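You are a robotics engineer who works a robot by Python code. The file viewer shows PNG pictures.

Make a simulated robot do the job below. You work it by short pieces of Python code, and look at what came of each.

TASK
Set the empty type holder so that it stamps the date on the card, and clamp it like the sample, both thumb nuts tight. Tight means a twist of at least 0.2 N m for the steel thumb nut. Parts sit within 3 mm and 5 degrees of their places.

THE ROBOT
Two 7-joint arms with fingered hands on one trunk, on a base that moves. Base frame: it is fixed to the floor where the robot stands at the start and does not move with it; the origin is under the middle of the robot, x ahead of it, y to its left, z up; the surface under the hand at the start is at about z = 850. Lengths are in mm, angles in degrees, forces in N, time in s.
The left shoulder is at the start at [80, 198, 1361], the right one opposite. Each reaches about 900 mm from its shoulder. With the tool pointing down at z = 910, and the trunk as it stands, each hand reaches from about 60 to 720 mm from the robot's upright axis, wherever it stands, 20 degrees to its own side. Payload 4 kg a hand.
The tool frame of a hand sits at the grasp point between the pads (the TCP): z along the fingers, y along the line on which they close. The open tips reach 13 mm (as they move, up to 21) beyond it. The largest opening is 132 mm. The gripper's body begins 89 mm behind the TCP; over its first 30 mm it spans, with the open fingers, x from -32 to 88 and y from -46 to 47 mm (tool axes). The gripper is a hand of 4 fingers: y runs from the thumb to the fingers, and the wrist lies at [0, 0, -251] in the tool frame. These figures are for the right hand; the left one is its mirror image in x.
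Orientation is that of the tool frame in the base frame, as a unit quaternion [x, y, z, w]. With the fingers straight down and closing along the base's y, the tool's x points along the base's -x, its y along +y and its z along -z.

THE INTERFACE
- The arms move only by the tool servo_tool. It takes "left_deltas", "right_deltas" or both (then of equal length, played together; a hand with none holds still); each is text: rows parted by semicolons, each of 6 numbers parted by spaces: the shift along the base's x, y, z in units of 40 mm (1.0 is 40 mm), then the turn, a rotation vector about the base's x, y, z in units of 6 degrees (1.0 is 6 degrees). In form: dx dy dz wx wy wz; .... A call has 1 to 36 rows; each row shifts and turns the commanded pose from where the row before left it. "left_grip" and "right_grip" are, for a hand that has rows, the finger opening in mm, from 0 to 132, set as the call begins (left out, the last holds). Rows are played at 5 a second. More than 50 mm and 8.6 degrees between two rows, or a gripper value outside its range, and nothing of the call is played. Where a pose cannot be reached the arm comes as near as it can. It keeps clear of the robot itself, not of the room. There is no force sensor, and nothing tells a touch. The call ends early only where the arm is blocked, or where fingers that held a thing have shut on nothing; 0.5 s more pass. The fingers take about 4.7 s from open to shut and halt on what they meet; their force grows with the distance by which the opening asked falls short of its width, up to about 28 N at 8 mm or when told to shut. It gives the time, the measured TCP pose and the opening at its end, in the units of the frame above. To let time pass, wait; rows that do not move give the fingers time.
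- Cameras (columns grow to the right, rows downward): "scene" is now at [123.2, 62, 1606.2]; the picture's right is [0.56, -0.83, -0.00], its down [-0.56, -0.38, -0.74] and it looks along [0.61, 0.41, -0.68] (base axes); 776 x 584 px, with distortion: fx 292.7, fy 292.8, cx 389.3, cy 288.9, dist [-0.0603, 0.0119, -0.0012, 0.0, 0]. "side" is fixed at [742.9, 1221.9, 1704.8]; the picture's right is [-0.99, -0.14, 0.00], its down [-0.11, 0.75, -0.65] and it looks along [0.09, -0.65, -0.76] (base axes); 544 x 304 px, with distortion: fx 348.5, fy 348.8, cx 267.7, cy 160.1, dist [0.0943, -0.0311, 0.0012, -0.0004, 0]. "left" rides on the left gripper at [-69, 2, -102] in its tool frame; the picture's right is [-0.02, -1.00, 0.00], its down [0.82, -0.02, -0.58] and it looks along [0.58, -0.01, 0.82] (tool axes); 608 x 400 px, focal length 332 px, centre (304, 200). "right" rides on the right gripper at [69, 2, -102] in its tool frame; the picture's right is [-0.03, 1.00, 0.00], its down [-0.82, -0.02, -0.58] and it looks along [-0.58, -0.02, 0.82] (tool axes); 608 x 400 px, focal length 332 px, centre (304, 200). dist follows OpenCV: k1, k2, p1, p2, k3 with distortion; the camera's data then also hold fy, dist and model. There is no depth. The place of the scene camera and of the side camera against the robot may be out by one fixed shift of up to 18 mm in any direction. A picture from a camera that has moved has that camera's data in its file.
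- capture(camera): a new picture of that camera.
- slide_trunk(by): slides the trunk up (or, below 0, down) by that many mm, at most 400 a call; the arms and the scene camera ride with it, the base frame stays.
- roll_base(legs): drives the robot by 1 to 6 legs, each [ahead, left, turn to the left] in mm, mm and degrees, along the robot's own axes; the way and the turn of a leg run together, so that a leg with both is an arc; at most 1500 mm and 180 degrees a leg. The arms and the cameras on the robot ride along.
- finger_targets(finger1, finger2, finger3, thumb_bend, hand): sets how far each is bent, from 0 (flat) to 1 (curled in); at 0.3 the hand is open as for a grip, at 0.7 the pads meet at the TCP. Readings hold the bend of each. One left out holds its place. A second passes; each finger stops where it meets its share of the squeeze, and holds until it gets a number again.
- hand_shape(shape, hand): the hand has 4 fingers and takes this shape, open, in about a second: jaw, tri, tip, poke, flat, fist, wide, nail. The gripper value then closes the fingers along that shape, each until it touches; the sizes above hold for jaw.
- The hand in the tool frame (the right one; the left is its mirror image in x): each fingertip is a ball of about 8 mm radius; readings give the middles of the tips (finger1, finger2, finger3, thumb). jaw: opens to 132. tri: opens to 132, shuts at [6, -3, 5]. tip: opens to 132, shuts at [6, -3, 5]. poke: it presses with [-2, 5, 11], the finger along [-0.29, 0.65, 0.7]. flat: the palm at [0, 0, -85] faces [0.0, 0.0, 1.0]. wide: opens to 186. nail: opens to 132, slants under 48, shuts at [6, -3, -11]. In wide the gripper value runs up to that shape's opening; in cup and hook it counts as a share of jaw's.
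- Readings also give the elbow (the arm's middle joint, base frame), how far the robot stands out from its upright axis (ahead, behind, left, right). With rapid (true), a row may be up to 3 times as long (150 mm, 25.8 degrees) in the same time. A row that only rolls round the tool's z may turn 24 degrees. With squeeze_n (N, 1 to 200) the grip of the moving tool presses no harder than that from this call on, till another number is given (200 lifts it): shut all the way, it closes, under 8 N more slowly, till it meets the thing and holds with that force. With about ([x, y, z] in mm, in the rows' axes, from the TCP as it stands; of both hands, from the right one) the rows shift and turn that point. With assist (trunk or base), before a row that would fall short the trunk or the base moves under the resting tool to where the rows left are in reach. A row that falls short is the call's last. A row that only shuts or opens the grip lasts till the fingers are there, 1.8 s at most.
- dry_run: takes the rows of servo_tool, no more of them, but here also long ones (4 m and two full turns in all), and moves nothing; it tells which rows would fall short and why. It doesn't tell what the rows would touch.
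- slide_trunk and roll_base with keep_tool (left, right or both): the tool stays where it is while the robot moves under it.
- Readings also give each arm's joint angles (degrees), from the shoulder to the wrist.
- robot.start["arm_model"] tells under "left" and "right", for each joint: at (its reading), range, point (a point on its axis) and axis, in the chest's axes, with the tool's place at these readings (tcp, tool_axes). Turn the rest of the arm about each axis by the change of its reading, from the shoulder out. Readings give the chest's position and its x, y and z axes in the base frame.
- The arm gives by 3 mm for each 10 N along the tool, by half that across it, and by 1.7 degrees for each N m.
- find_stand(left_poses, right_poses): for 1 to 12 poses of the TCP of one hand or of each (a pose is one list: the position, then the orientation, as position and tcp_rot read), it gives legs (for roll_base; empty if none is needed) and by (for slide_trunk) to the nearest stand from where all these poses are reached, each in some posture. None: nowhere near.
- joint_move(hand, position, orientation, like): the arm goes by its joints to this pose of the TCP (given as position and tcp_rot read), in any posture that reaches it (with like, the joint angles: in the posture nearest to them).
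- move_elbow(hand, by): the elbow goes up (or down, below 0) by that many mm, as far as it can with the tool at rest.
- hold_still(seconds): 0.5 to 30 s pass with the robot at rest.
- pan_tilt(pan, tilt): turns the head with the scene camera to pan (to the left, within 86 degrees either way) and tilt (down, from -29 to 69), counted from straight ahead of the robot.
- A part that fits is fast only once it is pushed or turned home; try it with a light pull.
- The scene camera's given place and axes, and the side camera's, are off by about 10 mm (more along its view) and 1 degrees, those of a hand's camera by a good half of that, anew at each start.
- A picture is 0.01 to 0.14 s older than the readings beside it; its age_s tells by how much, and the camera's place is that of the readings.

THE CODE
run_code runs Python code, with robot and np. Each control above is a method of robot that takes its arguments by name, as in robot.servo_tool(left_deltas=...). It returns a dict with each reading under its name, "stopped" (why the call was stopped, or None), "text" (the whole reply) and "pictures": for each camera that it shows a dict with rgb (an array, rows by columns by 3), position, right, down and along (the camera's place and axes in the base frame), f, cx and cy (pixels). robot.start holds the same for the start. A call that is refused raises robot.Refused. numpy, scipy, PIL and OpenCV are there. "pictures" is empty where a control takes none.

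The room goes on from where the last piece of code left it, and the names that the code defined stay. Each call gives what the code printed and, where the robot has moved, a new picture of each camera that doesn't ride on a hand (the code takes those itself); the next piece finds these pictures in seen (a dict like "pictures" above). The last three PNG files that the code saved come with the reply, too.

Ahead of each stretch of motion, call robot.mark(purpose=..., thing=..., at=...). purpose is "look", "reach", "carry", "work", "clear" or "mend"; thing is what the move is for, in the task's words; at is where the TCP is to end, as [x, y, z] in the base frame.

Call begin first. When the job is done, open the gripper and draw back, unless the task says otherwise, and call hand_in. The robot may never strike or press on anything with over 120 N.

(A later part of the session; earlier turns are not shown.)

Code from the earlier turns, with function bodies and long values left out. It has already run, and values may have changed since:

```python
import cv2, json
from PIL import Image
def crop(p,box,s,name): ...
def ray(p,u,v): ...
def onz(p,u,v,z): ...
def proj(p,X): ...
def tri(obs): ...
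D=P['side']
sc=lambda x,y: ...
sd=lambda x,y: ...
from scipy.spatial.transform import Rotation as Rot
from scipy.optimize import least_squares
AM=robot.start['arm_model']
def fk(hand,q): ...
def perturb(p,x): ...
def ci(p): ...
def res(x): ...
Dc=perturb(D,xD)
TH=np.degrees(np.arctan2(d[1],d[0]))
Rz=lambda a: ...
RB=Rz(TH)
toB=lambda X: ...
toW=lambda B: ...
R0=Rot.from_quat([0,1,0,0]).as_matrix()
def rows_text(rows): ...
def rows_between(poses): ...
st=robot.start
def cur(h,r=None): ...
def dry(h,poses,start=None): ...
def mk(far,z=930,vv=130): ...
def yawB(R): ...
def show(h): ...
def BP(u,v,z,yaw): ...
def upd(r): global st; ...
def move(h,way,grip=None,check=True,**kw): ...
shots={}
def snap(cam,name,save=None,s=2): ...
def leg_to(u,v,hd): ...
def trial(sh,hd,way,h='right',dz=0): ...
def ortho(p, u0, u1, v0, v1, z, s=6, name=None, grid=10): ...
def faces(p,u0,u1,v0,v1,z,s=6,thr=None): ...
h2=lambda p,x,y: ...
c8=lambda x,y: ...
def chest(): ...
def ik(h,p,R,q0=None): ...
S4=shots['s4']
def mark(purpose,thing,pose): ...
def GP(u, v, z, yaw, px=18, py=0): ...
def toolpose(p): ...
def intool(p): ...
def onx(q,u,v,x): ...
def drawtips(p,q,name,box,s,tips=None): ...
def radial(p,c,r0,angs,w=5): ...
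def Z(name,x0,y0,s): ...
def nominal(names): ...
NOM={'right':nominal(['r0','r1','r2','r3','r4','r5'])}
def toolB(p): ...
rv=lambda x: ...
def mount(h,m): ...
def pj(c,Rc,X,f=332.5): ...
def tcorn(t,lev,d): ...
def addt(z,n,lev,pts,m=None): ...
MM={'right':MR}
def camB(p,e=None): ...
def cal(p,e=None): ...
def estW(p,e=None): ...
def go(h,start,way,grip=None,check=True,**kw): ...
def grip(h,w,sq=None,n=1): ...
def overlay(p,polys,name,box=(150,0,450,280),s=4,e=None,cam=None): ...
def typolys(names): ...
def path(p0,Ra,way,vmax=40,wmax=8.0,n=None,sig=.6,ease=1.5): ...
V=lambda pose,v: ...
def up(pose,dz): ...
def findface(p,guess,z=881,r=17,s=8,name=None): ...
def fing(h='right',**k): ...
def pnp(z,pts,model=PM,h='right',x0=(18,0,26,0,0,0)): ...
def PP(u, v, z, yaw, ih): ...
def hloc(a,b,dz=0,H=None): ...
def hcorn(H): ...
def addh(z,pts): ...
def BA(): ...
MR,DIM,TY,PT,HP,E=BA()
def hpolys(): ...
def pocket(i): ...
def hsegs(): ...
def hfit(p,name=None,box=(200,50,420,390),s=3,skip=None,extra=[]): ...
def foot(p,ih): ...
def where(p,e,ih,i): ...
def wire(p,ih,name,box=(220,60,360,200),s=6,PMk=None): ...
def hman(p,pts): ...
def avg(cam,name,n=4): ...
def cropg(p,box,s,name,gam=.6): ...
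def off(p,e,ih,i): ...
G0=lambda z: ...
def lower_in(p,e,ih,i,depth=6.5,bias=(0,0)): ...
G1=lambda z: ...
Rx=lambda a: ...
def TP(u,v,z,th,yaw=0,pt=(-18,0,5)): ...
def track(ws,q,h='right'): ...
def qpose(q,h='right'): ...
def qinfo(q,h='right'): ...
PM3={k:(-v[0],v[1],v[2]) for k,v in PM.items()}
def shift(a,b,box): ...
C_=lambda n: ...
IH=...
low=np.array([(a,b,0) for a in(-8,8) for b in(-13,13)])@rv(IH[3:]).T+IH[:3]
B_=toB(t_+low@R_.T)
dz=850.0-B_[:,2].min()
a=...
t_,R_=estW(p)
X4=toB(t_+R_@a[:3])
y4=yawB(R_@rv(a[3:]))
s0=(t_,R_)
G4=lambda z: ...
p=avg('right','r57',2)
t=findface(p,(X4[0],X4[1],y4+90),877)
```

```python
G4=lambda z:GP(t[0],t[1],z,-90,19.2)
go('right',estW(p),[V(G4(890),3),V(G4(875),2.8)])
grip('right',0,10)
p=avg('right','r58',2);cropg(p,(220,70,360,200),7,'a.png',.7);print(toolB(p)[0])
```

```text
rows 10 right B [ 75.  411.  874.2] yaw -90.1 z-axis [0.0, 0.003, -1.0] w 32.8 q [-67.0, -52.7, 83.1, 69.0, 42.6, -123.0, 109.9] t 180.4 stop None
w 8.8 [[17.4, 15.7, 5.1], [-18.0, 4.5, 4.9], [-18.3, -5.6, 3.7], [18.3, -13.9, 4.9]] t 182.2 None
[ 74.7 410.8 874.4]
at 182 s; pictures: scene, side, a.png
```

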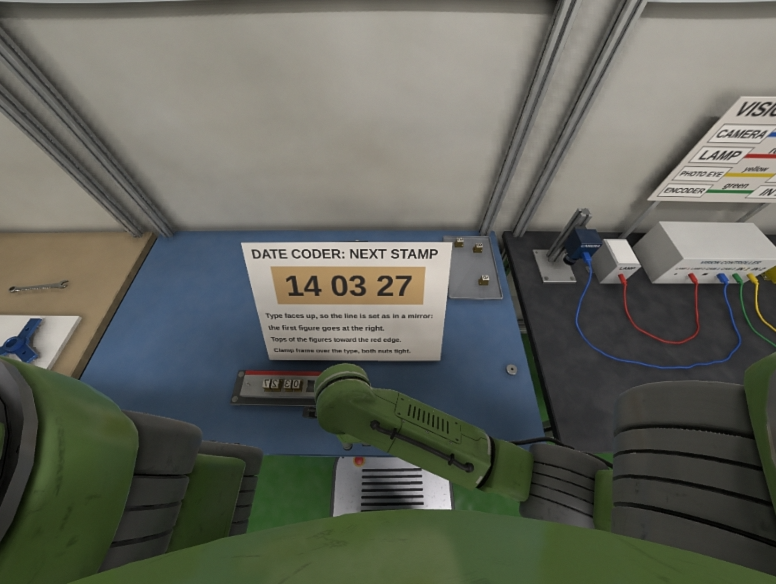

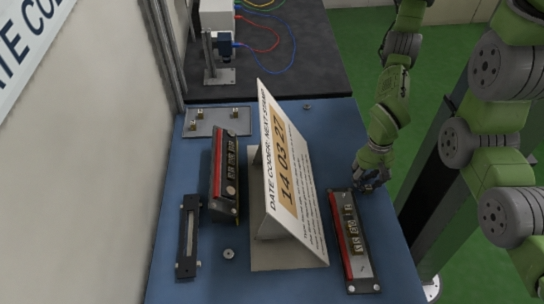

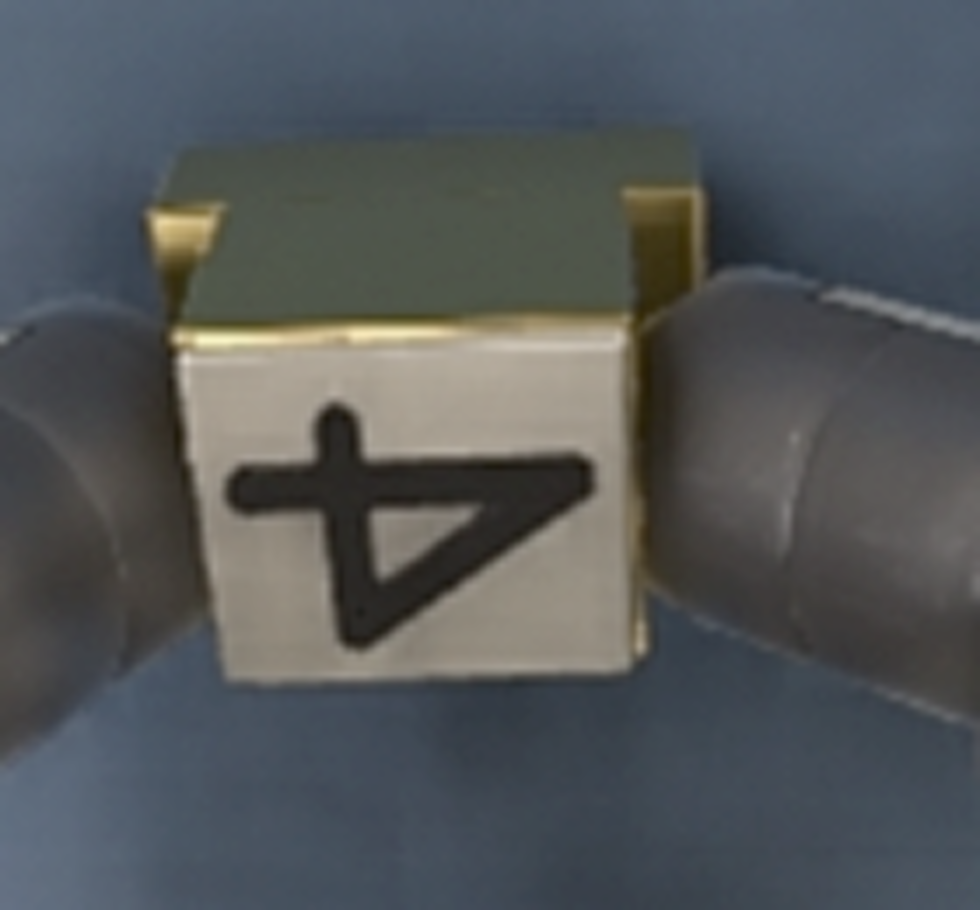

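```python
IH=pnp(Z('r58',220,70,7),dict(tl=(170,338),tr=(634,319),wl=(225,686),wr=(632,671),fl=(143,211),fr=(705,188),bl=(176,147),br=(694,126),sl=(226,206),sr=(622,191)))
k=pocket(2);yw=270+HP[3];s0=estW(p);mark('carry','type 4',PP(k[0],k[1],871,yw,IH))
go('right',s0,[V(up(s0,12),5),V(up(s0,62),14),V(PP(k[0],k[1]+3.5,916,yw,IH),20),V(PP(k[0],k[1]+3.5,902,yw,IH),4),V(PP(k[0],k[1]+2,886,yw,IH),3)])
p=avg('right','r59',2);e=hfit(p,'a.png',(200,0,420,330),3,extra=[foot(p,IH)]);where(p,e,IH,2);wire(p,IH,'b.png',(220,30,360,230),5);print(st['right_fingertips'])
```

```text
in hand [19.6  0.8 23.8  0.3  0.3 -0.2] rms 0.30 sd [0.1 0.1 0.3 0.2 0.3 0.2]
rows 23 right B [153.5 508.3 910.9] yaw -91.1 z-axis [0.008, -0.007, -1.0] w 8.5 q [-62.5, -20.5, 81.7, 40.8, 45.0, -127.7, 109.3] t 187.2 stop None
holder fit [0.03, -0.0, -0.55, -0.0, -0.0, -0.0] inliers 4 of 4
foot minus pocket [0.25, 2.21, 8.11] yaw -90.9 axis [0.003, -0.002, -1.0]
[[17.4, 15.7, 5.1], [-18.0, 4.5, 4.9], [-18.3, -5.6, 3.7], [18.3, -13.9, 4.9]]
at 187 s; pictures: scene, side, a.png, b.png
```

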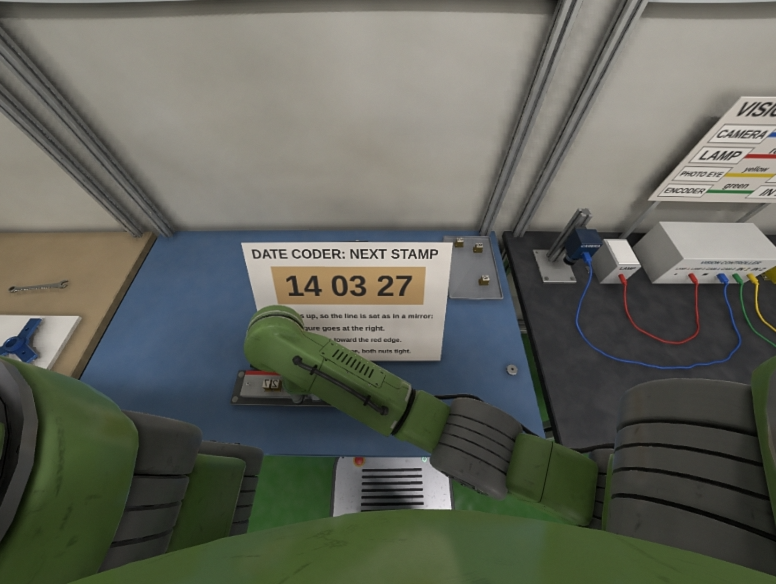

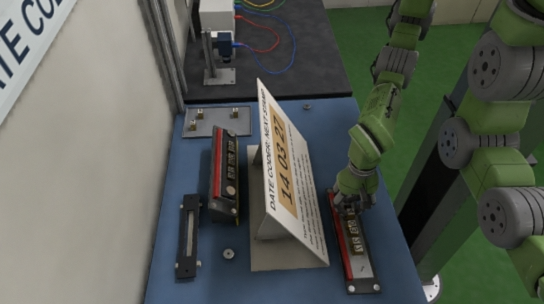

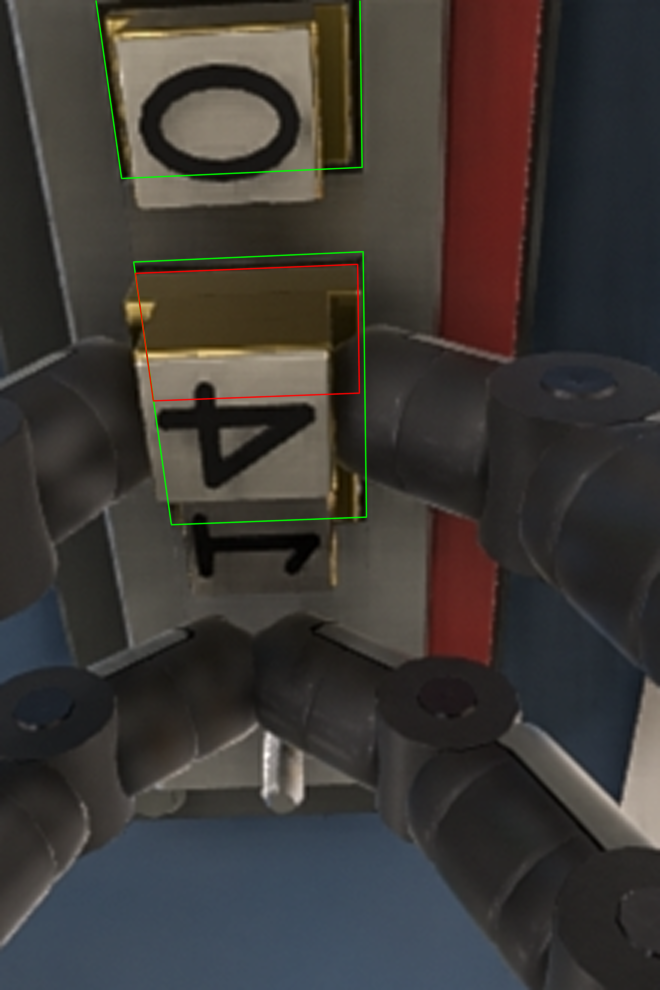

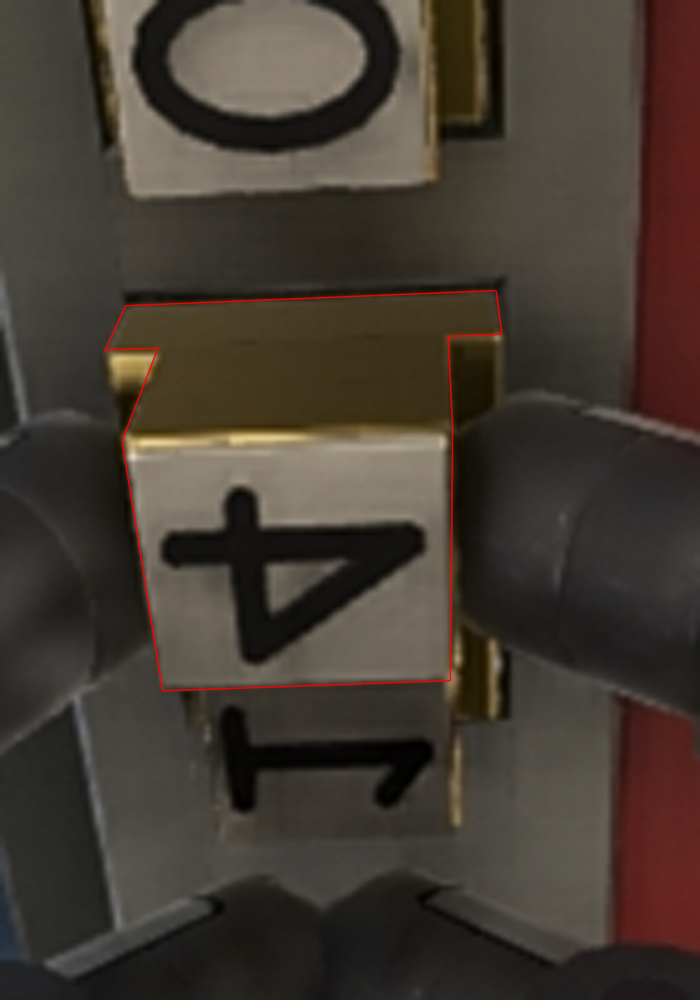

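```python
zb=Z('r59',220,30,5);e=hman(p,[zb(101,150),zb(505,137),zb(122,292),zb(508,277),zb(512,718),zb(186,729)]);where(p,e,IH,2)
lower_in(p,e,IH,2,bias=(0,-.2))
p=avg('right','r60',2);e=np.zeros(6);where(p,e,IH,2);wire(p,IH,'b.png',(220,30,360,230),5);print(st['right_fingertips'])
```

```text
corner fit [-0.03, 0.31, -1.02, -0.0, 0.0, 0.01] rms px 0.30
foot minus pocket [0.18, 2.52, 7.63] yaw -90.9 axis [0.003, -0.002, -1.0]
rows 10 right B [154.1 506.5 895.8] yaw -91.0 z-axis [0.008, -0.007, -1.0] w 8.5 q [-62.2, -20.6, 79.6, 41.4, 43.5, -125.2, 107.5] t 189.5 stop None
foot minus pocket [0.86, 0.6, -5.6] yaw -90.8 axis [0.002, -0.002, -1.0]
[[18.2, 14.8, 5.7], [-18.0, 4.5, 4.9], [-18.3, -5.6, 3.7], [18.3, -13.9, 4.9]]
at 190 s; pictures: scene, side, b.png
```

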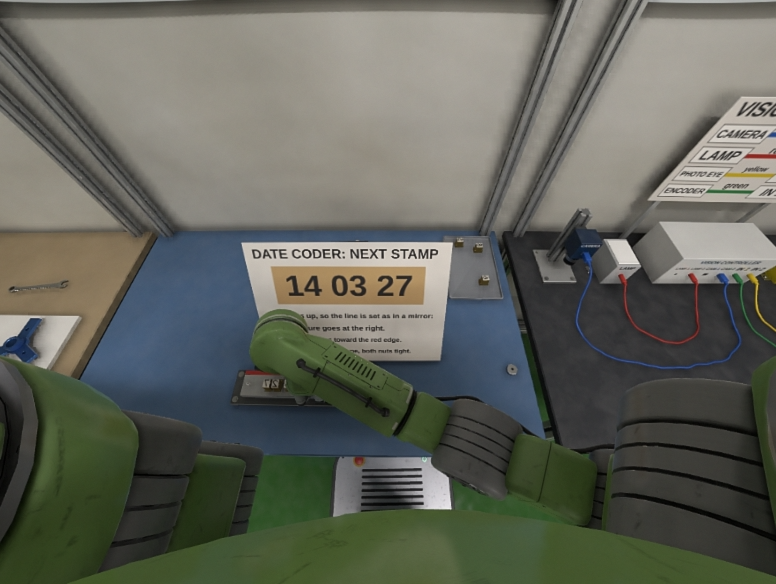

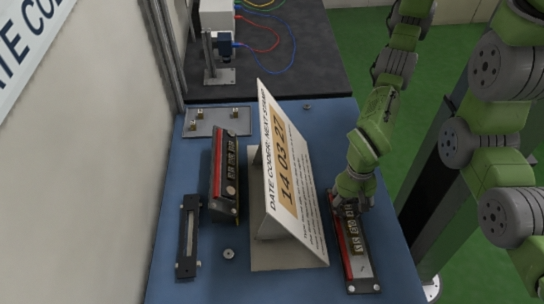

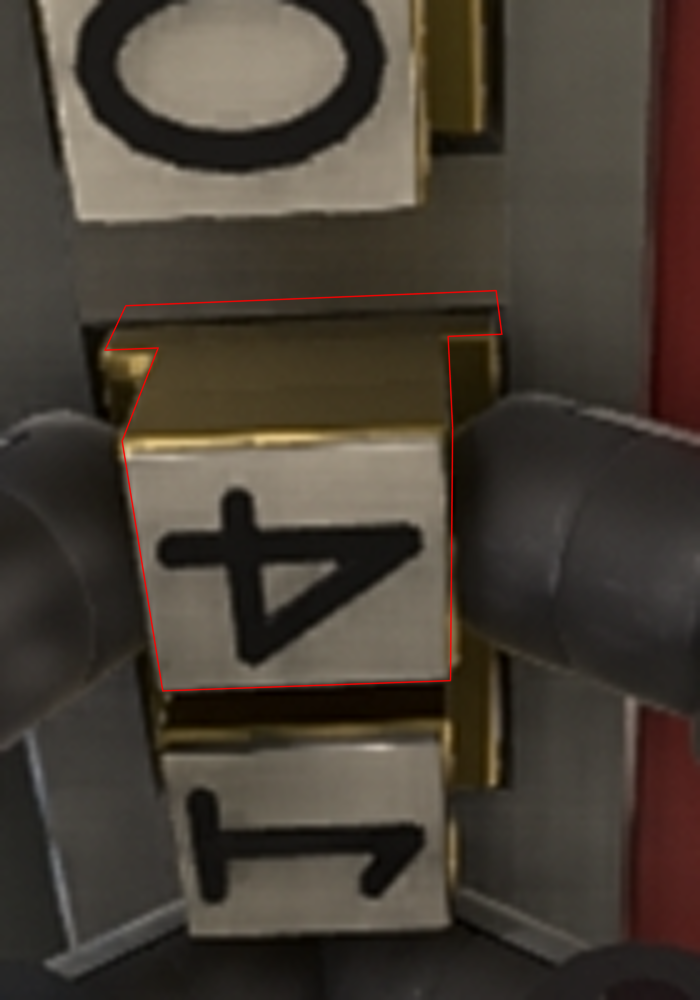

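```python
mark('clear','type 4',up(estW(p),30))
grip('right',32)
p=avg('right','r61',2);wire(p,IH,'b.png',(220,30,360,230),3)
def calfix(c,kn,sp=15,sr=1.2):
    px=np.array([k[0] for k in kn]);X=toW(np.array([k[1] for k in kn],float))
    s=least_squares(lambda x:np.concatenate([x[:3]/sp,x[3:]/sr,((proj(perturb(c,x),X)-px)/.4).ravel()]),np.zeros(6),loss='soft_l1');print(np.round(s.x,2).tolist(),np.round(.4*np.linalg.norm(s.fun[6:].reshape(-1,2),axis=1),1).tolist());return perturb(c,s.x),s.x
s12=lambda x,y:(170+(x+.5)/12-.5,90+(y+.5)/12-.5)
kn=[(sd(785,180)[1:],(192.6,51.2,858)),(sd(485,378)[1:],(411.7,221,851.8)),(sd(783,358)[1:],(220.4,226.4,850.5)),(s12(275,390),(586.5,128.3,881.7)),(s12(365,252),(565.2,73.2,881.7)),(s12(445,338),(540.8,111.8,881.7)),(s12(785,237),(445.8,76.9,881.7)),(s12(897,348),(415.4,125.4,881.7)),(s12(762,355),(453.7,125.2,881.7)),(sd(877,593)[1:],(192.5,413.1,855)),(sd(1013,588)[1:],(112,415.4,855))]
for (u,v),X in [((171.8,634),hloc(14.26,66.7)),((142.8,634.6),hloc(-14.26,66.7)),((168,496.6),hloc(14.26,-66.7)),((139.2,497.5),hloc(-14.26,-66.7))]: kn.append((proj(Dc,toW([u,v,872]))[0],X))
D2,xD2=calfix(D,kn)
z7=lambda x,y:(425+(x+.5)/7-.5,230+(y+.5)/7-.5)
kn=[(z7(233,104),(586.5,128.3,881.7)),(z7(364,143),(565.2,73.2,881.7)),(z7(286,186),(540.8,111.8,881.7)),(z7(299,433),(415.4,125.4,881.7)),(z7(388,443),(411,91.3,881.7)),(z7(98,939),(220.4,226.4,850.5))]
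for (u,v),X in [((175.3,632),hloc(14.26,66.7)),((146.8,631.7),hloc(-14.26,66.7)),((175.3,495.5),hloc(14.26,-66.7)),((146.8,495.3),hloc(-14.26,-66.7))]: kn.append((proj(S4,toW([u,v,872]))[0],X))
S4c,xS4=calfix(S4,kn)
for n,a,b in [('ctl',(235+73/7,235+110/7),(583,712)),('ctr',z7(179,143),(539,37))]:
    X,er=tri([(S4c,*a),(D2,*sd(*b)[1:])]);print(n,toB(X),er)
for n,a,b in [('frame back left',(235+405/7,235+92/7),(137,1040)),('frame back right',(235+934/7,235+80/7),(170,624))]:
    X,er=tri([(S4c,*a),(D2,*sd(*b)[1:])]);print(n,toB(X),er)
for n,b,z in [('nut2',(392,917),858),('h1',(184,1003),870),('h2',(207,640),870),('card foot',(505,1005),851),('card foot',(897,978),851),('sample l',(296,690),936),('sample l',(440,778),850)]:
    print(n,toB(onz(D2,*sd(*b)[1:],z)))
dd=avg('side','d61',6);Dn=perturb(dd,xD2);cropg(dd,(165,120,260,295),7,'a.png',.7);ortho(Dn,440,640,380,680,870,4,'c.png',20);
```

```text
w 30.8 [[18.2, 23.7, 4.4], [-18.1, 23.9, 4.6], [-17.3, -23.1, 4.7], [18.2, -24.0, 5.9]] t 190.8 None
[-12.16, -5.59, -23.3, 0.35, -0.65, 0.27] [0.2, 0.3, 2.0, 0.2, 0.1, 0.1, 0.0, 0.1, 0.3, 0.4, 0.3, 0.1, 0.1, 0.2, 0.1]
[-12.5, 9.06, -9.12, -0.25, -0.33, -0.99] [0.3, 0.2, 0.1, 0.1, 0.3, 2.1, 0.1, 0.3, 0.2, 0.1]
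ctl [ 374.1  641.3 1113.3] [0.5, 0.5]
ctr [ 368.6  223.3 1117.1] [0.6, 0.6]
frame back left [590.6 647.  863.9] [0.3, 0.3]
frame back right [596.2 407.8 863.8] [0.7, 0.7]
nut2 [471.4 592.7 858. ]
h1 [569.  633.4 870. ]
h2 [573.7 424.4 870. ]
card foot [416.7 639.6 851. ]
card foot [223.3 640.6 851. ]
sample l [512.3 505.2 936. ]
sample l [446.7 511.3 850. ]
at 191 s; pictures: scene, side, b.png, a.png, c.png
```

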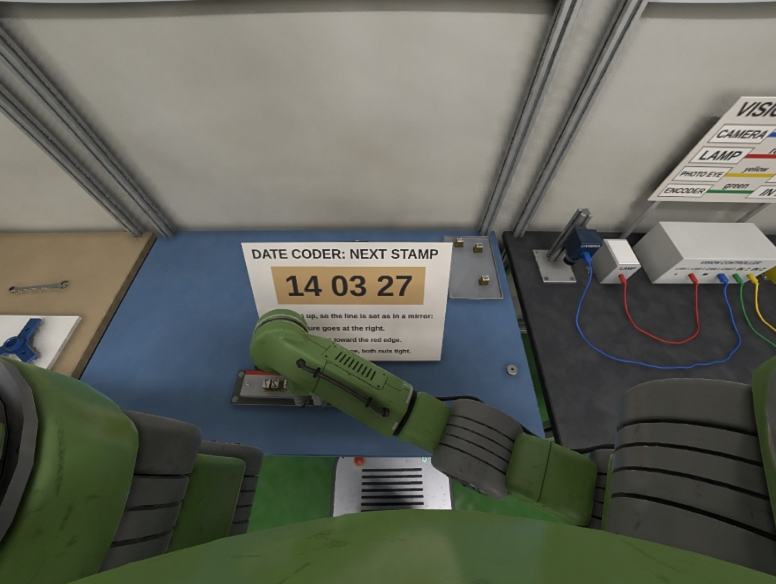

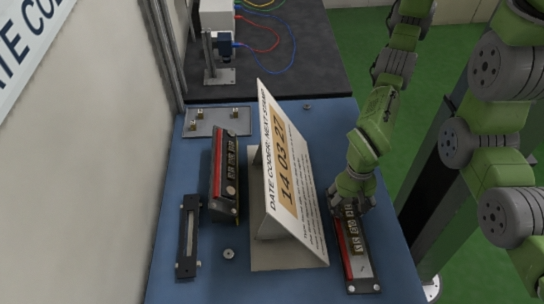

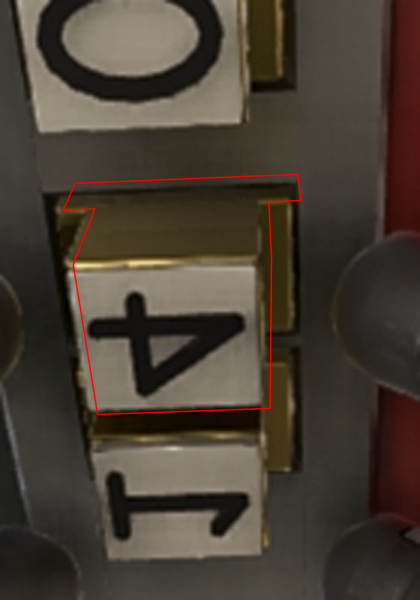

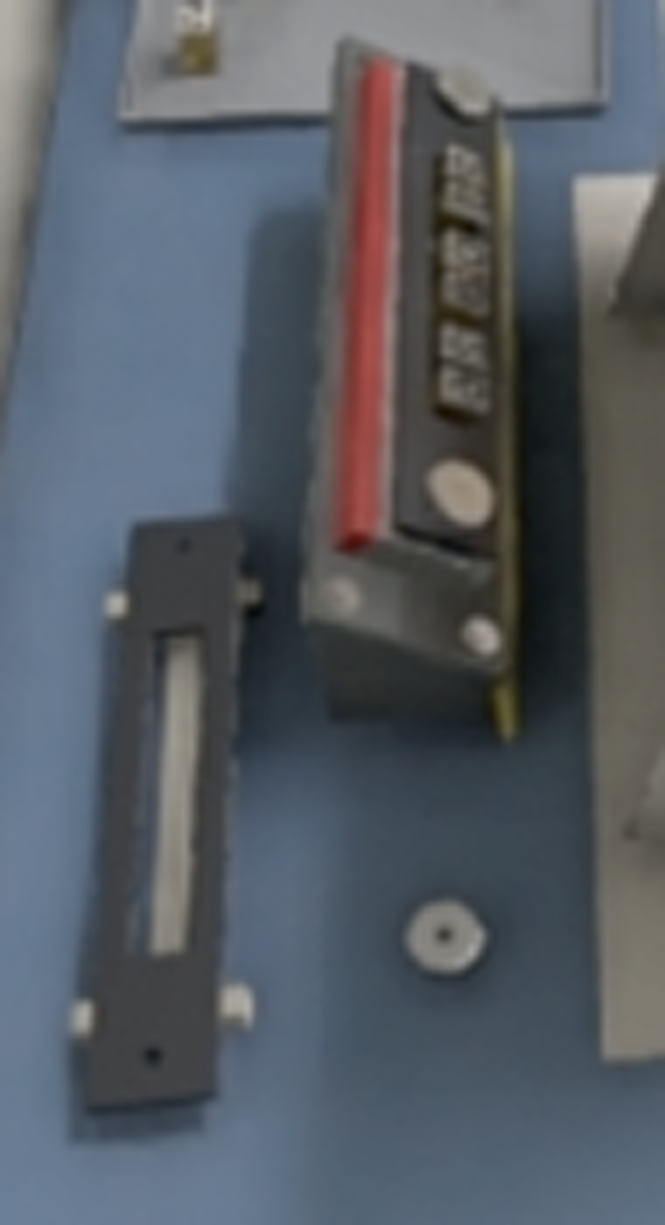

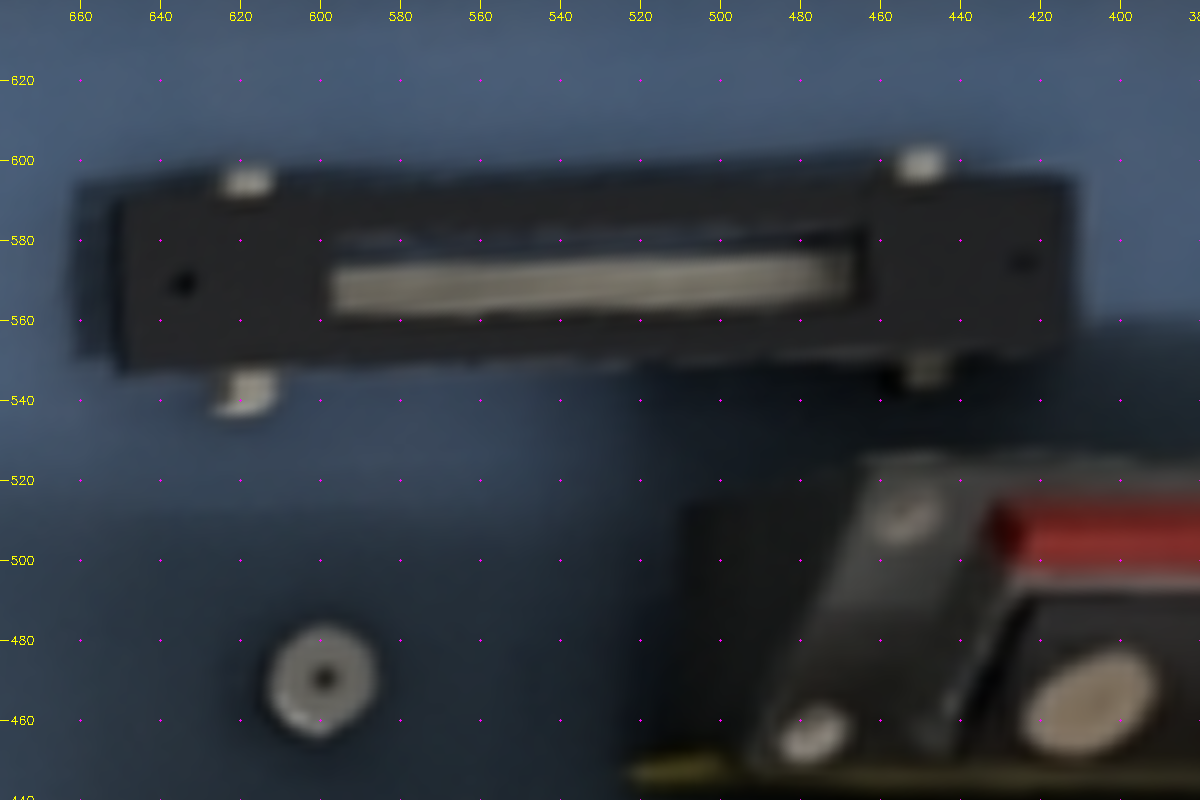

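```python
def simchest(ax,hd,z): return toW([ax[0],ax[1],z])+RB@Rz(hd)@np.array([3,3,0]),RB@Rz(hd)
def ikat(h,pose,cc,q0,bias=0):
    c,C=cc;pc=C.T@(pose[0]-c);Rc=C.T@pose[1];q0=np.array(q0,float);rg=np.array(AM[h]['range']).copy();rg[6]=[-720,720]
    def f(q):
        a,B,_,_=fk(h,q);return np.concatenate([a-pc,5*np.degrees(Rot.from_matrix(B@Rc.T).as_rotvec()),[.01*(q[2]-q[3]-bias)]])
    s=least_squares(f,np.clip(q0,rg[:,0]+.1,rg[:,1]-.1),bounds=(rg[:,0],rg[:,1]));pts=toB(fk(h,s.x)[2]@C.T+c);return s.x,np.linalg.norm(s.fun[:6]),pts
CARD=np.array([[222+(374-222)*a,v,850+264*a] for a in np.linspace(0,1,30) for v in np.linspace(222,641,43)])
def clear(pts):
    seg=pts[4]+np.linspace(0,1,40)[:,None]*(pts[5]-pts[4]);d=seg[:,None]-CARD;n=np.linalg.norm(d,axis=2);i=np.unravel_index(n.argmin(),n.shape);return n.min(),d[i]
def LT(u,v,z,th=0,yaw=0,pt=(0,0,0)):
    R=RB@Rz(yaw)@Rx(th)@Rz(-90)@R0;return (toW([u,v,z])-R@np.array(pt,float),R)
print(st['chest position'],st['trunk travel left (down, up)'],toB([*st['robot x, y, heading'][:2],0]))
for n,b in [('legs',(227,412)),('legs',(248,413))]: print(n,toB(onz(shots['s2'],*b,5)))
for ax,hd,z in [((-62,775),-28,1365),((-62,790),-28,1350),((-62,775),-28,1390)]:
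    cc=simchest(ax,hd,z);print(ax,hd,z)
    for n,pose in [('frame',LT(571,556,869)),('frame up',LT(571,556,930)),('nut2',LT(471,593,857,-28,0,(18,0,5))),('nut2 20',LT(471,593,857,-20,0,(18,0,5))),('holder',LT(154,592,890))]:
        for b in(-40,0,40):
            q,r,pts=ikat('left',pose,cc,[0,20,40,40,50,-120,100],b);print(n,b,q,'%.1f'%r,'%.0f'%clear(pts)[0],clear(pts)[1])
```

```text
[380.0, 465.0, 1340.1] [-750.0, 90.0] [-122.   337.6    0. ]
legs [  52.6 1181.9    5. ]
legs [  51.5 1070.3    5. ]
(-62, 775) -28 1365
frame -40 [  -9.3   55.7   -6.1   33.9   31.2 -100.7   68.4] 0.0 60 [33.  39.9 29.6]
frame 0 [ -9.3  52.3  12.3  12.3  27.4 -91.9  64.6] 0.0 74 [40.3 34.3 51.9]
frame 40 [ -9.3  57.   12.7   2.   24.8 -85.2  62. ] 0.0 88 [48.3 28.2 68. ]
frame up -40 [  -9.3   48.9    3.7   43.7   40.4 -119.    77.6] 0.0 68 [33.1 40.  43.9]
frame up 0 [  -9.3   43.1   24.    24.    36.2 -111.1   73.4] 0.0 82 [32.  40.7 63.3]
frame up 40 [ -9.3  45.5  35.    2.   30.6 -99.3  67.8] 0.0 107 [41.7 33.3 92.7]
nut2 -40 [  -2.3    1.2   29.6   69.6   56.5 -103.6   64.1] 0.0 103 [ 56.4  80.2 -30.8]
nut2 0 [ -2.3  -7.5  51.1  51.1  53.7 -96.7  58.7] 0.0 101 [ 51.3  83.2 -26.5]
nut2 40 [ -2.3 -12.7  70.   30.   50.8 -88.   52. ] 0.0 100 [ 46.6  86.  -19.5]
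nut2 20 -40 [  -6.1    5.5   28.    68.    51.8 -109.5   71. ] 0.0 77 [ 45.3  57.8 -22.6]
nut2 20 0 [  -6.1   -3.    49.4   49.4   48.3 -102.    65.9] 0.0 75 [ 44.5  58.3 -16.5]
nut2 20 40 [ -6.1  -7.8  68.2  28.2  44.6 -92.7  59.7] 0.0 74 [39.8 61.5 -8.2]
holder -40 [ -52.9  -25.1   47.5   87.5   55.4 -141.8  136.2] 0.0 202 [-176.2    5.3   98.6]
holder 0 [ -52.9  -37.2   69.9   69.9   46.3 -128.7  127. ] 0.0 204 [-178.     0.8  100.2]
holder 40 [ -52.9  -47.3   90.8   50.8   38.6 -115.6  119.3] 0.0 204 [-178.     0.8  100.2]
(-62, 790) -28 1350
frame -40 [ -10.4   60.    -8.4   31.6   31.1 -100.4   69.4] 0.0 64 [35.6 43.1 30.3]
frame 0 [-10.4  58.6   8.4   8.4  26.7 -90.   65. ] 0.0 80 [47.7 33.5 55.5]
frame 40 [-10.4  62.6   6.4   3.2  25.1 -85.9  63.4] 0.0 89 [50.1 31.5 66.3]
frame up -40 [ -10.4   52.6    2.    42.    40.6 -119.4   79. ] 0.0 71 [35.7 43.1 43. ]
frame up 0 [ -10.4   47.    22.1   22.1   36.3 -111.3   74.7] 0.0 84 [34.6 44.  62.7]
frame up 40 [ -10.4   49.8   31.4    2.    31.  -100.3   69.3] 0.0 107 [43.9 36.5 90.3]
nut2 -40 [  -4.     2.8   29.8   69.8   56.8 -105.3   67.3] 0.0 105 [ 57.4  81.3 -32.5]
nut2 0 [ -4.   -5.9  51.3  51.3  53.8 -98.2  61.8] 0.0 103 [ 56.8  81.7 -27.8]
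nut2 40 [ -4.  -11.2  70.3  30.3  50.8 -89.5  55. ] 0.0 102 [ 52.   84.7 -21.6]
nut2 20 -40 [  -7.6    7.4   27.9   67.9   52.5 -111.5   74.1] 0.0 79 [ 46.6  59.  -24.7]
nut2 20 0 [  -7.6   -1.1   49.4   49.4   48.9 -103.9   68.8] 0.0 77 [ 45.7  59.6 -18.6]
nut2 20 40 [ -7.6  -5.9  68.1  28.1  45.  -94.5  62.5] 0.0 76 [ 45.2  60.  -10.4]
holder -40 [ -53.2  -21.3   46.8   86.8   59.9 -147.4  141. ] 0.0 200 [-171.9   14.1  101.1]
holder 0 [ -53.2  -33.2   69.2   69.2   49.4 -133.3  130.5] 0.0 204 [-175.3    1.7  104.4]
holder 40 [ -53.2  -43.1   90.1   50.1   41.  -119.8  122.1] 0.0 204 [-178.     0.8  100.2]
(-62, 775) -28 1390
frame -40 [ -9.3  65.2 -12.2  18.9  24.9 -85.4  62.1] 1.3 87 [46.7 29.4 67.4]
frame 0 [ -9.3  65.2 -11.9  18.7  24.9 -85.4  62. ] 1.3 87 [46.8 29.4 67.5]
frame 40 [ -9.3  65.1 -11.7  18.5  24.8 -85.3  62. ] 1.3 87 [46.8 29.4 67.6]
frame up -40 [  -9.3   50.5    0.6   40.6   36.8 -112.2   74. ] 0.0 80 [32.1 40.7 60.5]
frame up 0 [  -9.3   45.2   20.5   20.5   32.9 -104.4   70.1] 0.0 96 [36.5 37.3 80.2]
frame up 40 [ -9.3  48.2  28.5   2.   28.4 -94.3  65.6] 0.0 118 [ 47.5  28.8 104.5]
nut2 -40 [ -2.3   2.1  27.   67.   54.4 -98.6  60.2] 0.0 102 [ 51.4  83.2 -28. ]
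nut2 0 [ -2.3  -6.2  48.4  48.4  52.  -91.9  55. ] 0.0 100 [ 51.1  83.3 -22.9]
nut2 40 [ -2.3 -10.9  67.1  27.1  49.6 -83.4  48.4] 0.0 99 [ 46.9  85.8 -15.4]
nut2 20 -40 [  -6.1    6.3   25.5   65.5   49.2 -104.    67.3] 0.0 76 [ 44.6  58.2 -18.2]
nut2 20 0 [ -6.1  -1.9  46.9  46.9  46.2 -96.9  62.5] 0.0 74 [ 39.8  61.5 -12.2]
nut2 20 40 [ -6.1  -6.2  65.3  25.3  42.9 -87.8  56.5] 0.0 73 [40.  61.3 -3.4]
holder -40 [ -52.9  -24.9   45.3   85.3   49.8 -134.   130.6] 0.0 204 [-175.6    1.5  104. ]
holder 0 [ -52.9  -36.4   67.6   67.6   42.5 -122.5  123.2] 0.0 204 [-178.     0.8  100.2]
holder 40 [ -52.9  -45.8   88.2   48.2   35.9 -110.4  116.6] 0.0 204 [-178.     0.8  100.2]
at 191 s; pictures: none, as the robot has not moved
```

```python
def both(sl,wl,sr,wr,kl={},kr={},**g):
    n=max(len(path(*sl,wl,**kl)),len(path(*sr,wr,**kr)))-1
    a=dict(left_deltas=rows_text(rows_between(path(*sl,wl,n=n,**kl))),right_deltas=rows_text(rows_between(path(*sr,wr,n=n,**kr))))
    t=robot.dry_run(**a)['text']
    if not t.startswith('every'): raise RuntimeError(t)
    upd(robot.servo_tool(**a,**g));print('rows',n);show('left');show('right')
pl=snap('left','l1');NOM['left']=(np.array([-69.2,2.3,-102.1]),nominal(['l0','l1'])[1]);MM['left']=np.zeros(6);print(nominal(['l0','l1'])[0])
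s0=estW(p);sl=estW(pl);mark('clear','type 4',BP(300,27,960,-90))
both(sl,[BP(275,790,1000,-25)],s0,[V(up(s0,12),5),V(up(s0,42),14),BP(160,260,932,-90),BP(178,175,932,-90),BP(245,130,935,-90),BP(305,95,945,-90),BP(315,25,955,-90)],kr=dict(vmax=34))
shots['s62']=snap('scene','s62');pl=snap('left','l2');snap('right','r62')
l=leg_to(-62,785,-28);print(l);mark('reach','clamp frame',LT(571,556,869))
upd(robot.roll_base(legs=[l]));x,y,h=st['robot x, y, heading'];print(toB([x,y,0]),h-TH,toB(st['chest position']));show('left');show('right')
pl=snap('left','l3','a.png',1.5);cropg(shots['s62'],(225,355,375,420),7,'b.png',.7)
```

```text
[ -69.     1.8 -101.4]
rows 23
left B [ 276.3  789.9 1001.7] yaw -25.2 z-axis [-0.001, 0.004, -1.0] w 131.6 q [38.3, -20.0, 88.0, 46.9, 64.2, -152.9, 90.4] t 196.5 stop None
right B [314.6  24.1 955.9] yaw -90.1 z-axis [-0.001, -0.006, -1.0] w 32.0 q [18.7, -29.7, 83.0, 58.3, 57.6, -145.1, 39.5] t 196.5 stop None
[-49.4335885417331, 453.4710369472343, -28.279058533485482]
[-65.1 785.8   0. ] -27.42094146651452 [ -61.4  786.2 1345.8]
left B [ 498.4 1002.  1002. ] yaw -53.1 z-axis [0.003, 0.005, -1.0] w 131.6 q [38.3, -20.1, 88.0, 46.9, 64.2, -152.9, 90.4] t 199.6 stop None
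right B [173.5 306.4 953.9] yaw -117.8 z-axis [-0.003, -0.003, -1.0] w 32.0 q [18.8, -29.2, 81.7, 59.6, 58.6, -146.3, 40.4] t 199.6 stop None
at 200 s; pictures: scene, side, a.png, b.png
```

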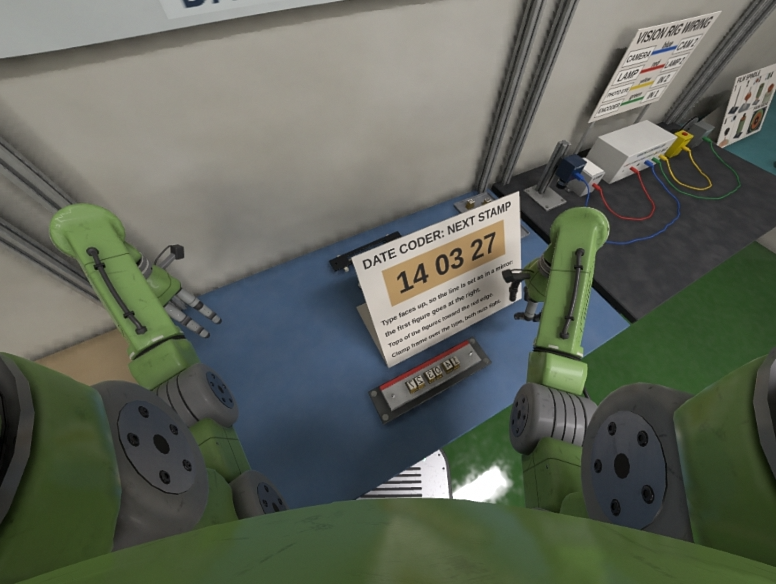

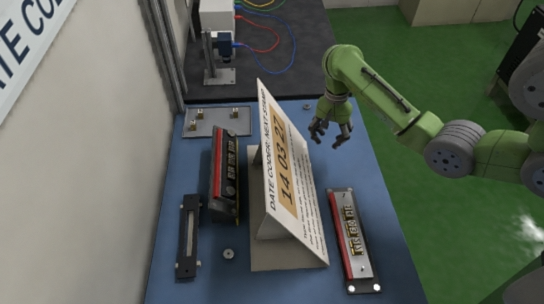

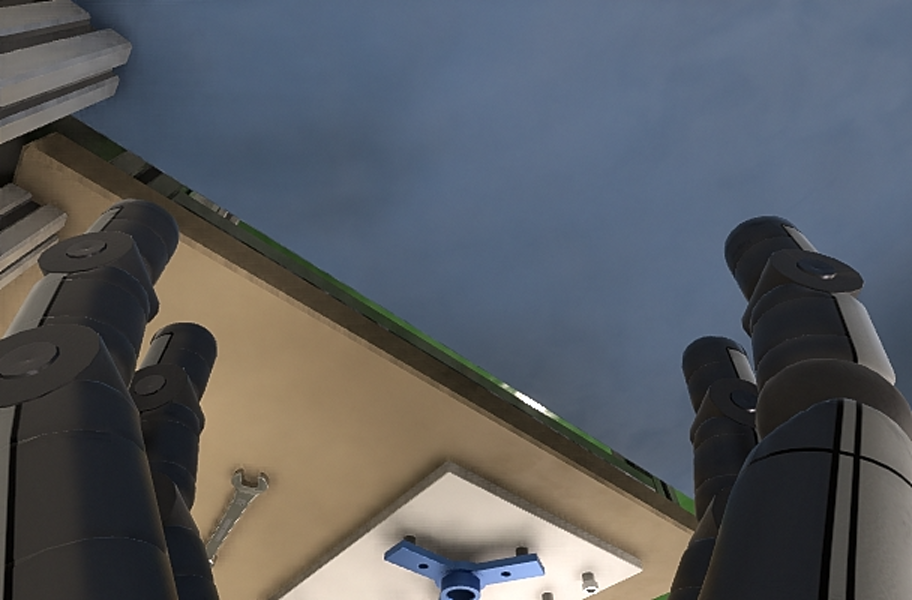

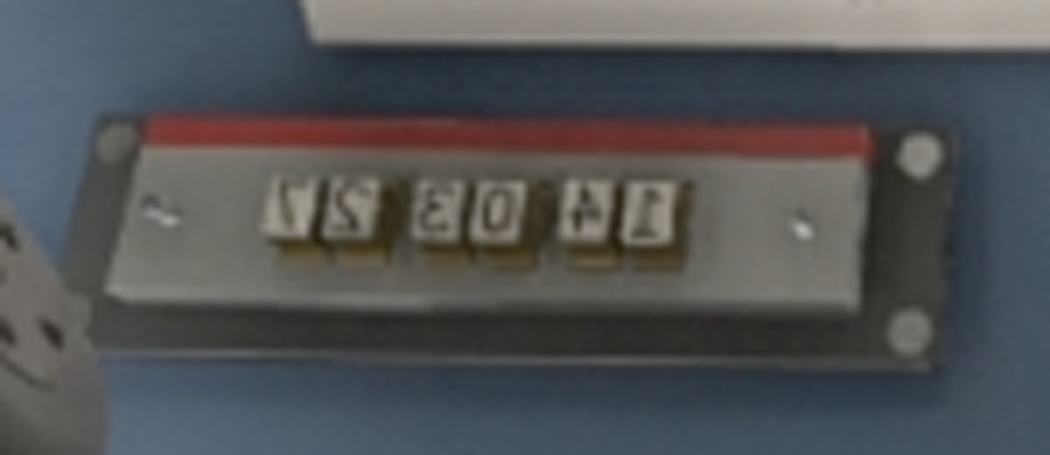

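```python
def armclear(h='left'):
    c,C=chest();pts=toB(fk(h,st[h+'_joint angles'])[2]@C.T+c);a=clear(pts);print('forearm axis to card %.0f'%a[0],a[1],'chest z %.0f'%c[2])
go('left',estW(pl),[BP(550,830,992,-72),LT(568,625,975,0,1.3)],vmax=32,grip=60,squeeze_n=20)
pl=avg('left','l4',3);armclear();cropg(pl,(0,0,608,400),2,'a.png',.7)
go('left',estW(pl),[LT(571,556,935,0,1.3)],vmax=14)
pl=avg('left','l5',3);armclear();cropg(pl,(0,0,608,400),2,'b.png',.7);print(st['left_fingertips'])
```

```text
rows 14 left B [570.1 626.  975. ] yaw -88.6 z-axis [-0.001, 0.002, -1.0] w 60.2 q [-5.2, 27.4, 50.7, 23.5, 44.8, -126.9, 79.1] t 203.5 stop None
forearm axis to card 119 [34.8 85.9 74.9] chest z 1350
rows 8 left B [572.4 555.9 936.9] yaw -89.0 z-axis [0.001, -0.002, -1.0] w 60.2 q [-10.6, 45.3, 27.8, 18.3, 36.2, -111.1, 75.2] t 205.5 stop None
forearm axis to card 88 [31.8 44.  69.5] chest z 1349
[[-17.8, 38.1, 5.3], [17.6, 38.4, 5.1], [17.8, -38.4, 5.8], [-17.7, -39.2, 5.3]]
at 206 s; pictures: scene, side, a.png, b.png
```

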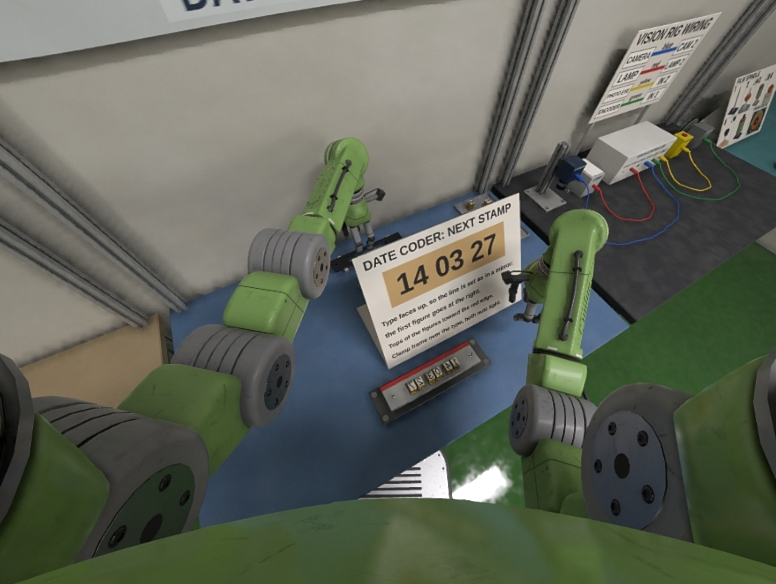

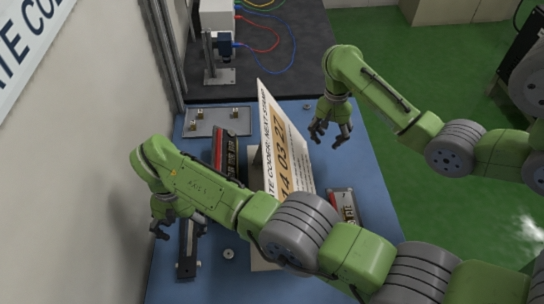

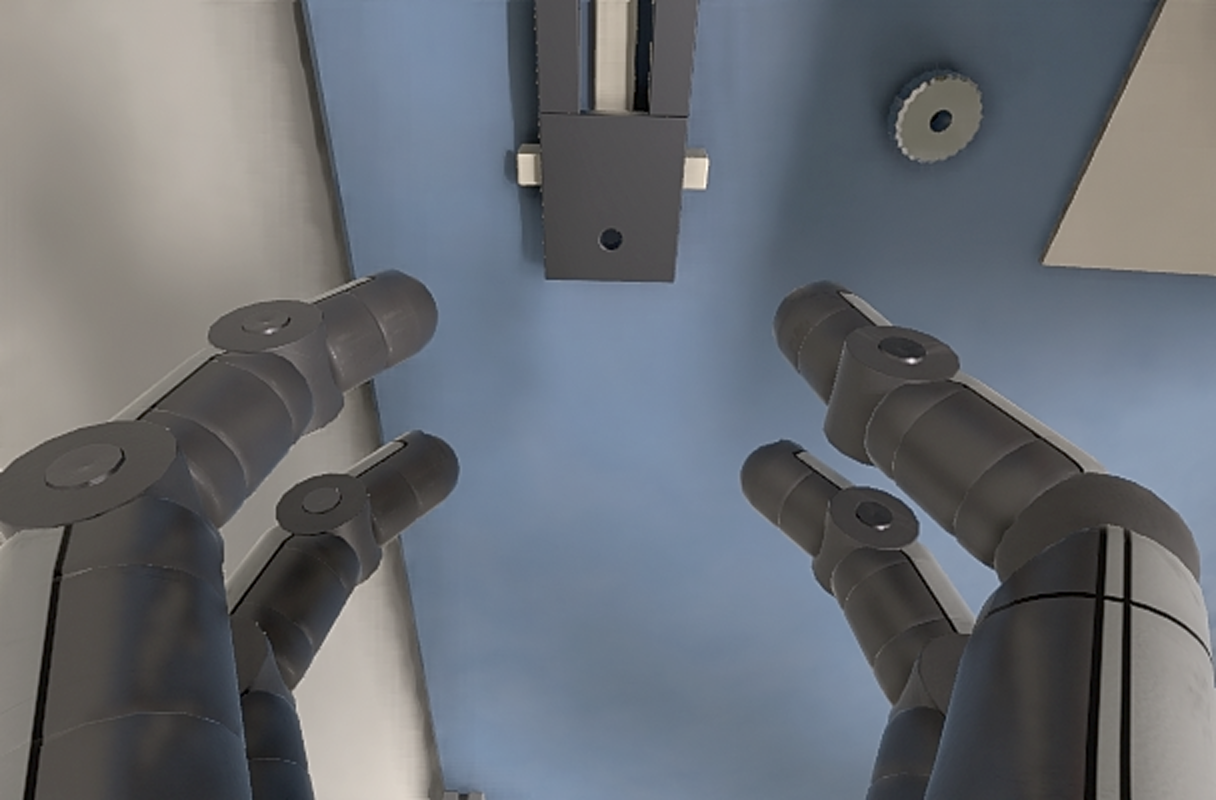

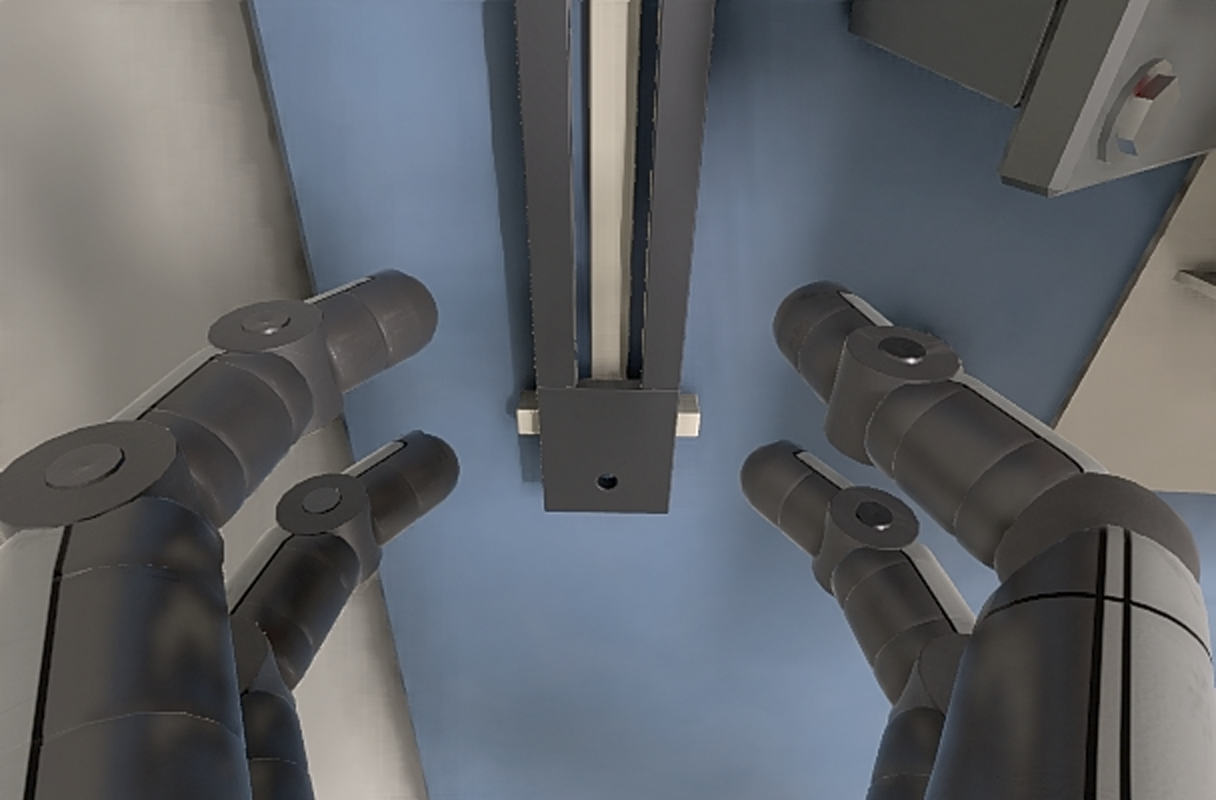

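```python
l4,l5,l0=shots['l4'],shots['l5'],shots['l0']
cropg(l4,(250,20,530,155),5,'a.png',.7);cropg(l5,(250,175,360,270),9,'b.png',.7)
silL=[]
l3=shots['l3']
for p_,i,c,r,an in [(l4,0,(196,157),22,(-50,55)),(l4,3,(408,163),21,(130,235)),(l4,1,(211,234),18,(-55,45)),(l4,2,(388,239),18,(140,235)),
                   (l3,0,(96,156),23,(-60,30)),(l3,3,(505,167),22,(160,260)),(l3,1,(126,233),18,(-80,20)),(l3,2,(473,242),18,(165,260))]:
    silL.append((p_,i,radial(p_,c,r,np.linspace(*an,14),4)))
ims=[]
for pp in(l4,l3):
    im=cv2.resize(pp['rgb'][110:280],None,fx=2.2,fy=2.2,interpolation=cv2.INTER_CUBIC)
    for p_,i,e_ in silL:
        if p_ is pp:
            for x in e_: cv2.circle(im,(int((x[0]+.5)*2.2),int((x[1]-110+.5)*2.2)),1,(255,0,0),-1)
    ims.append(im)
Image.fromarray(np.vstack(ims)).save('c.png')
```

```text
at 206 s; pictures: a.png, b.png, c.png
```

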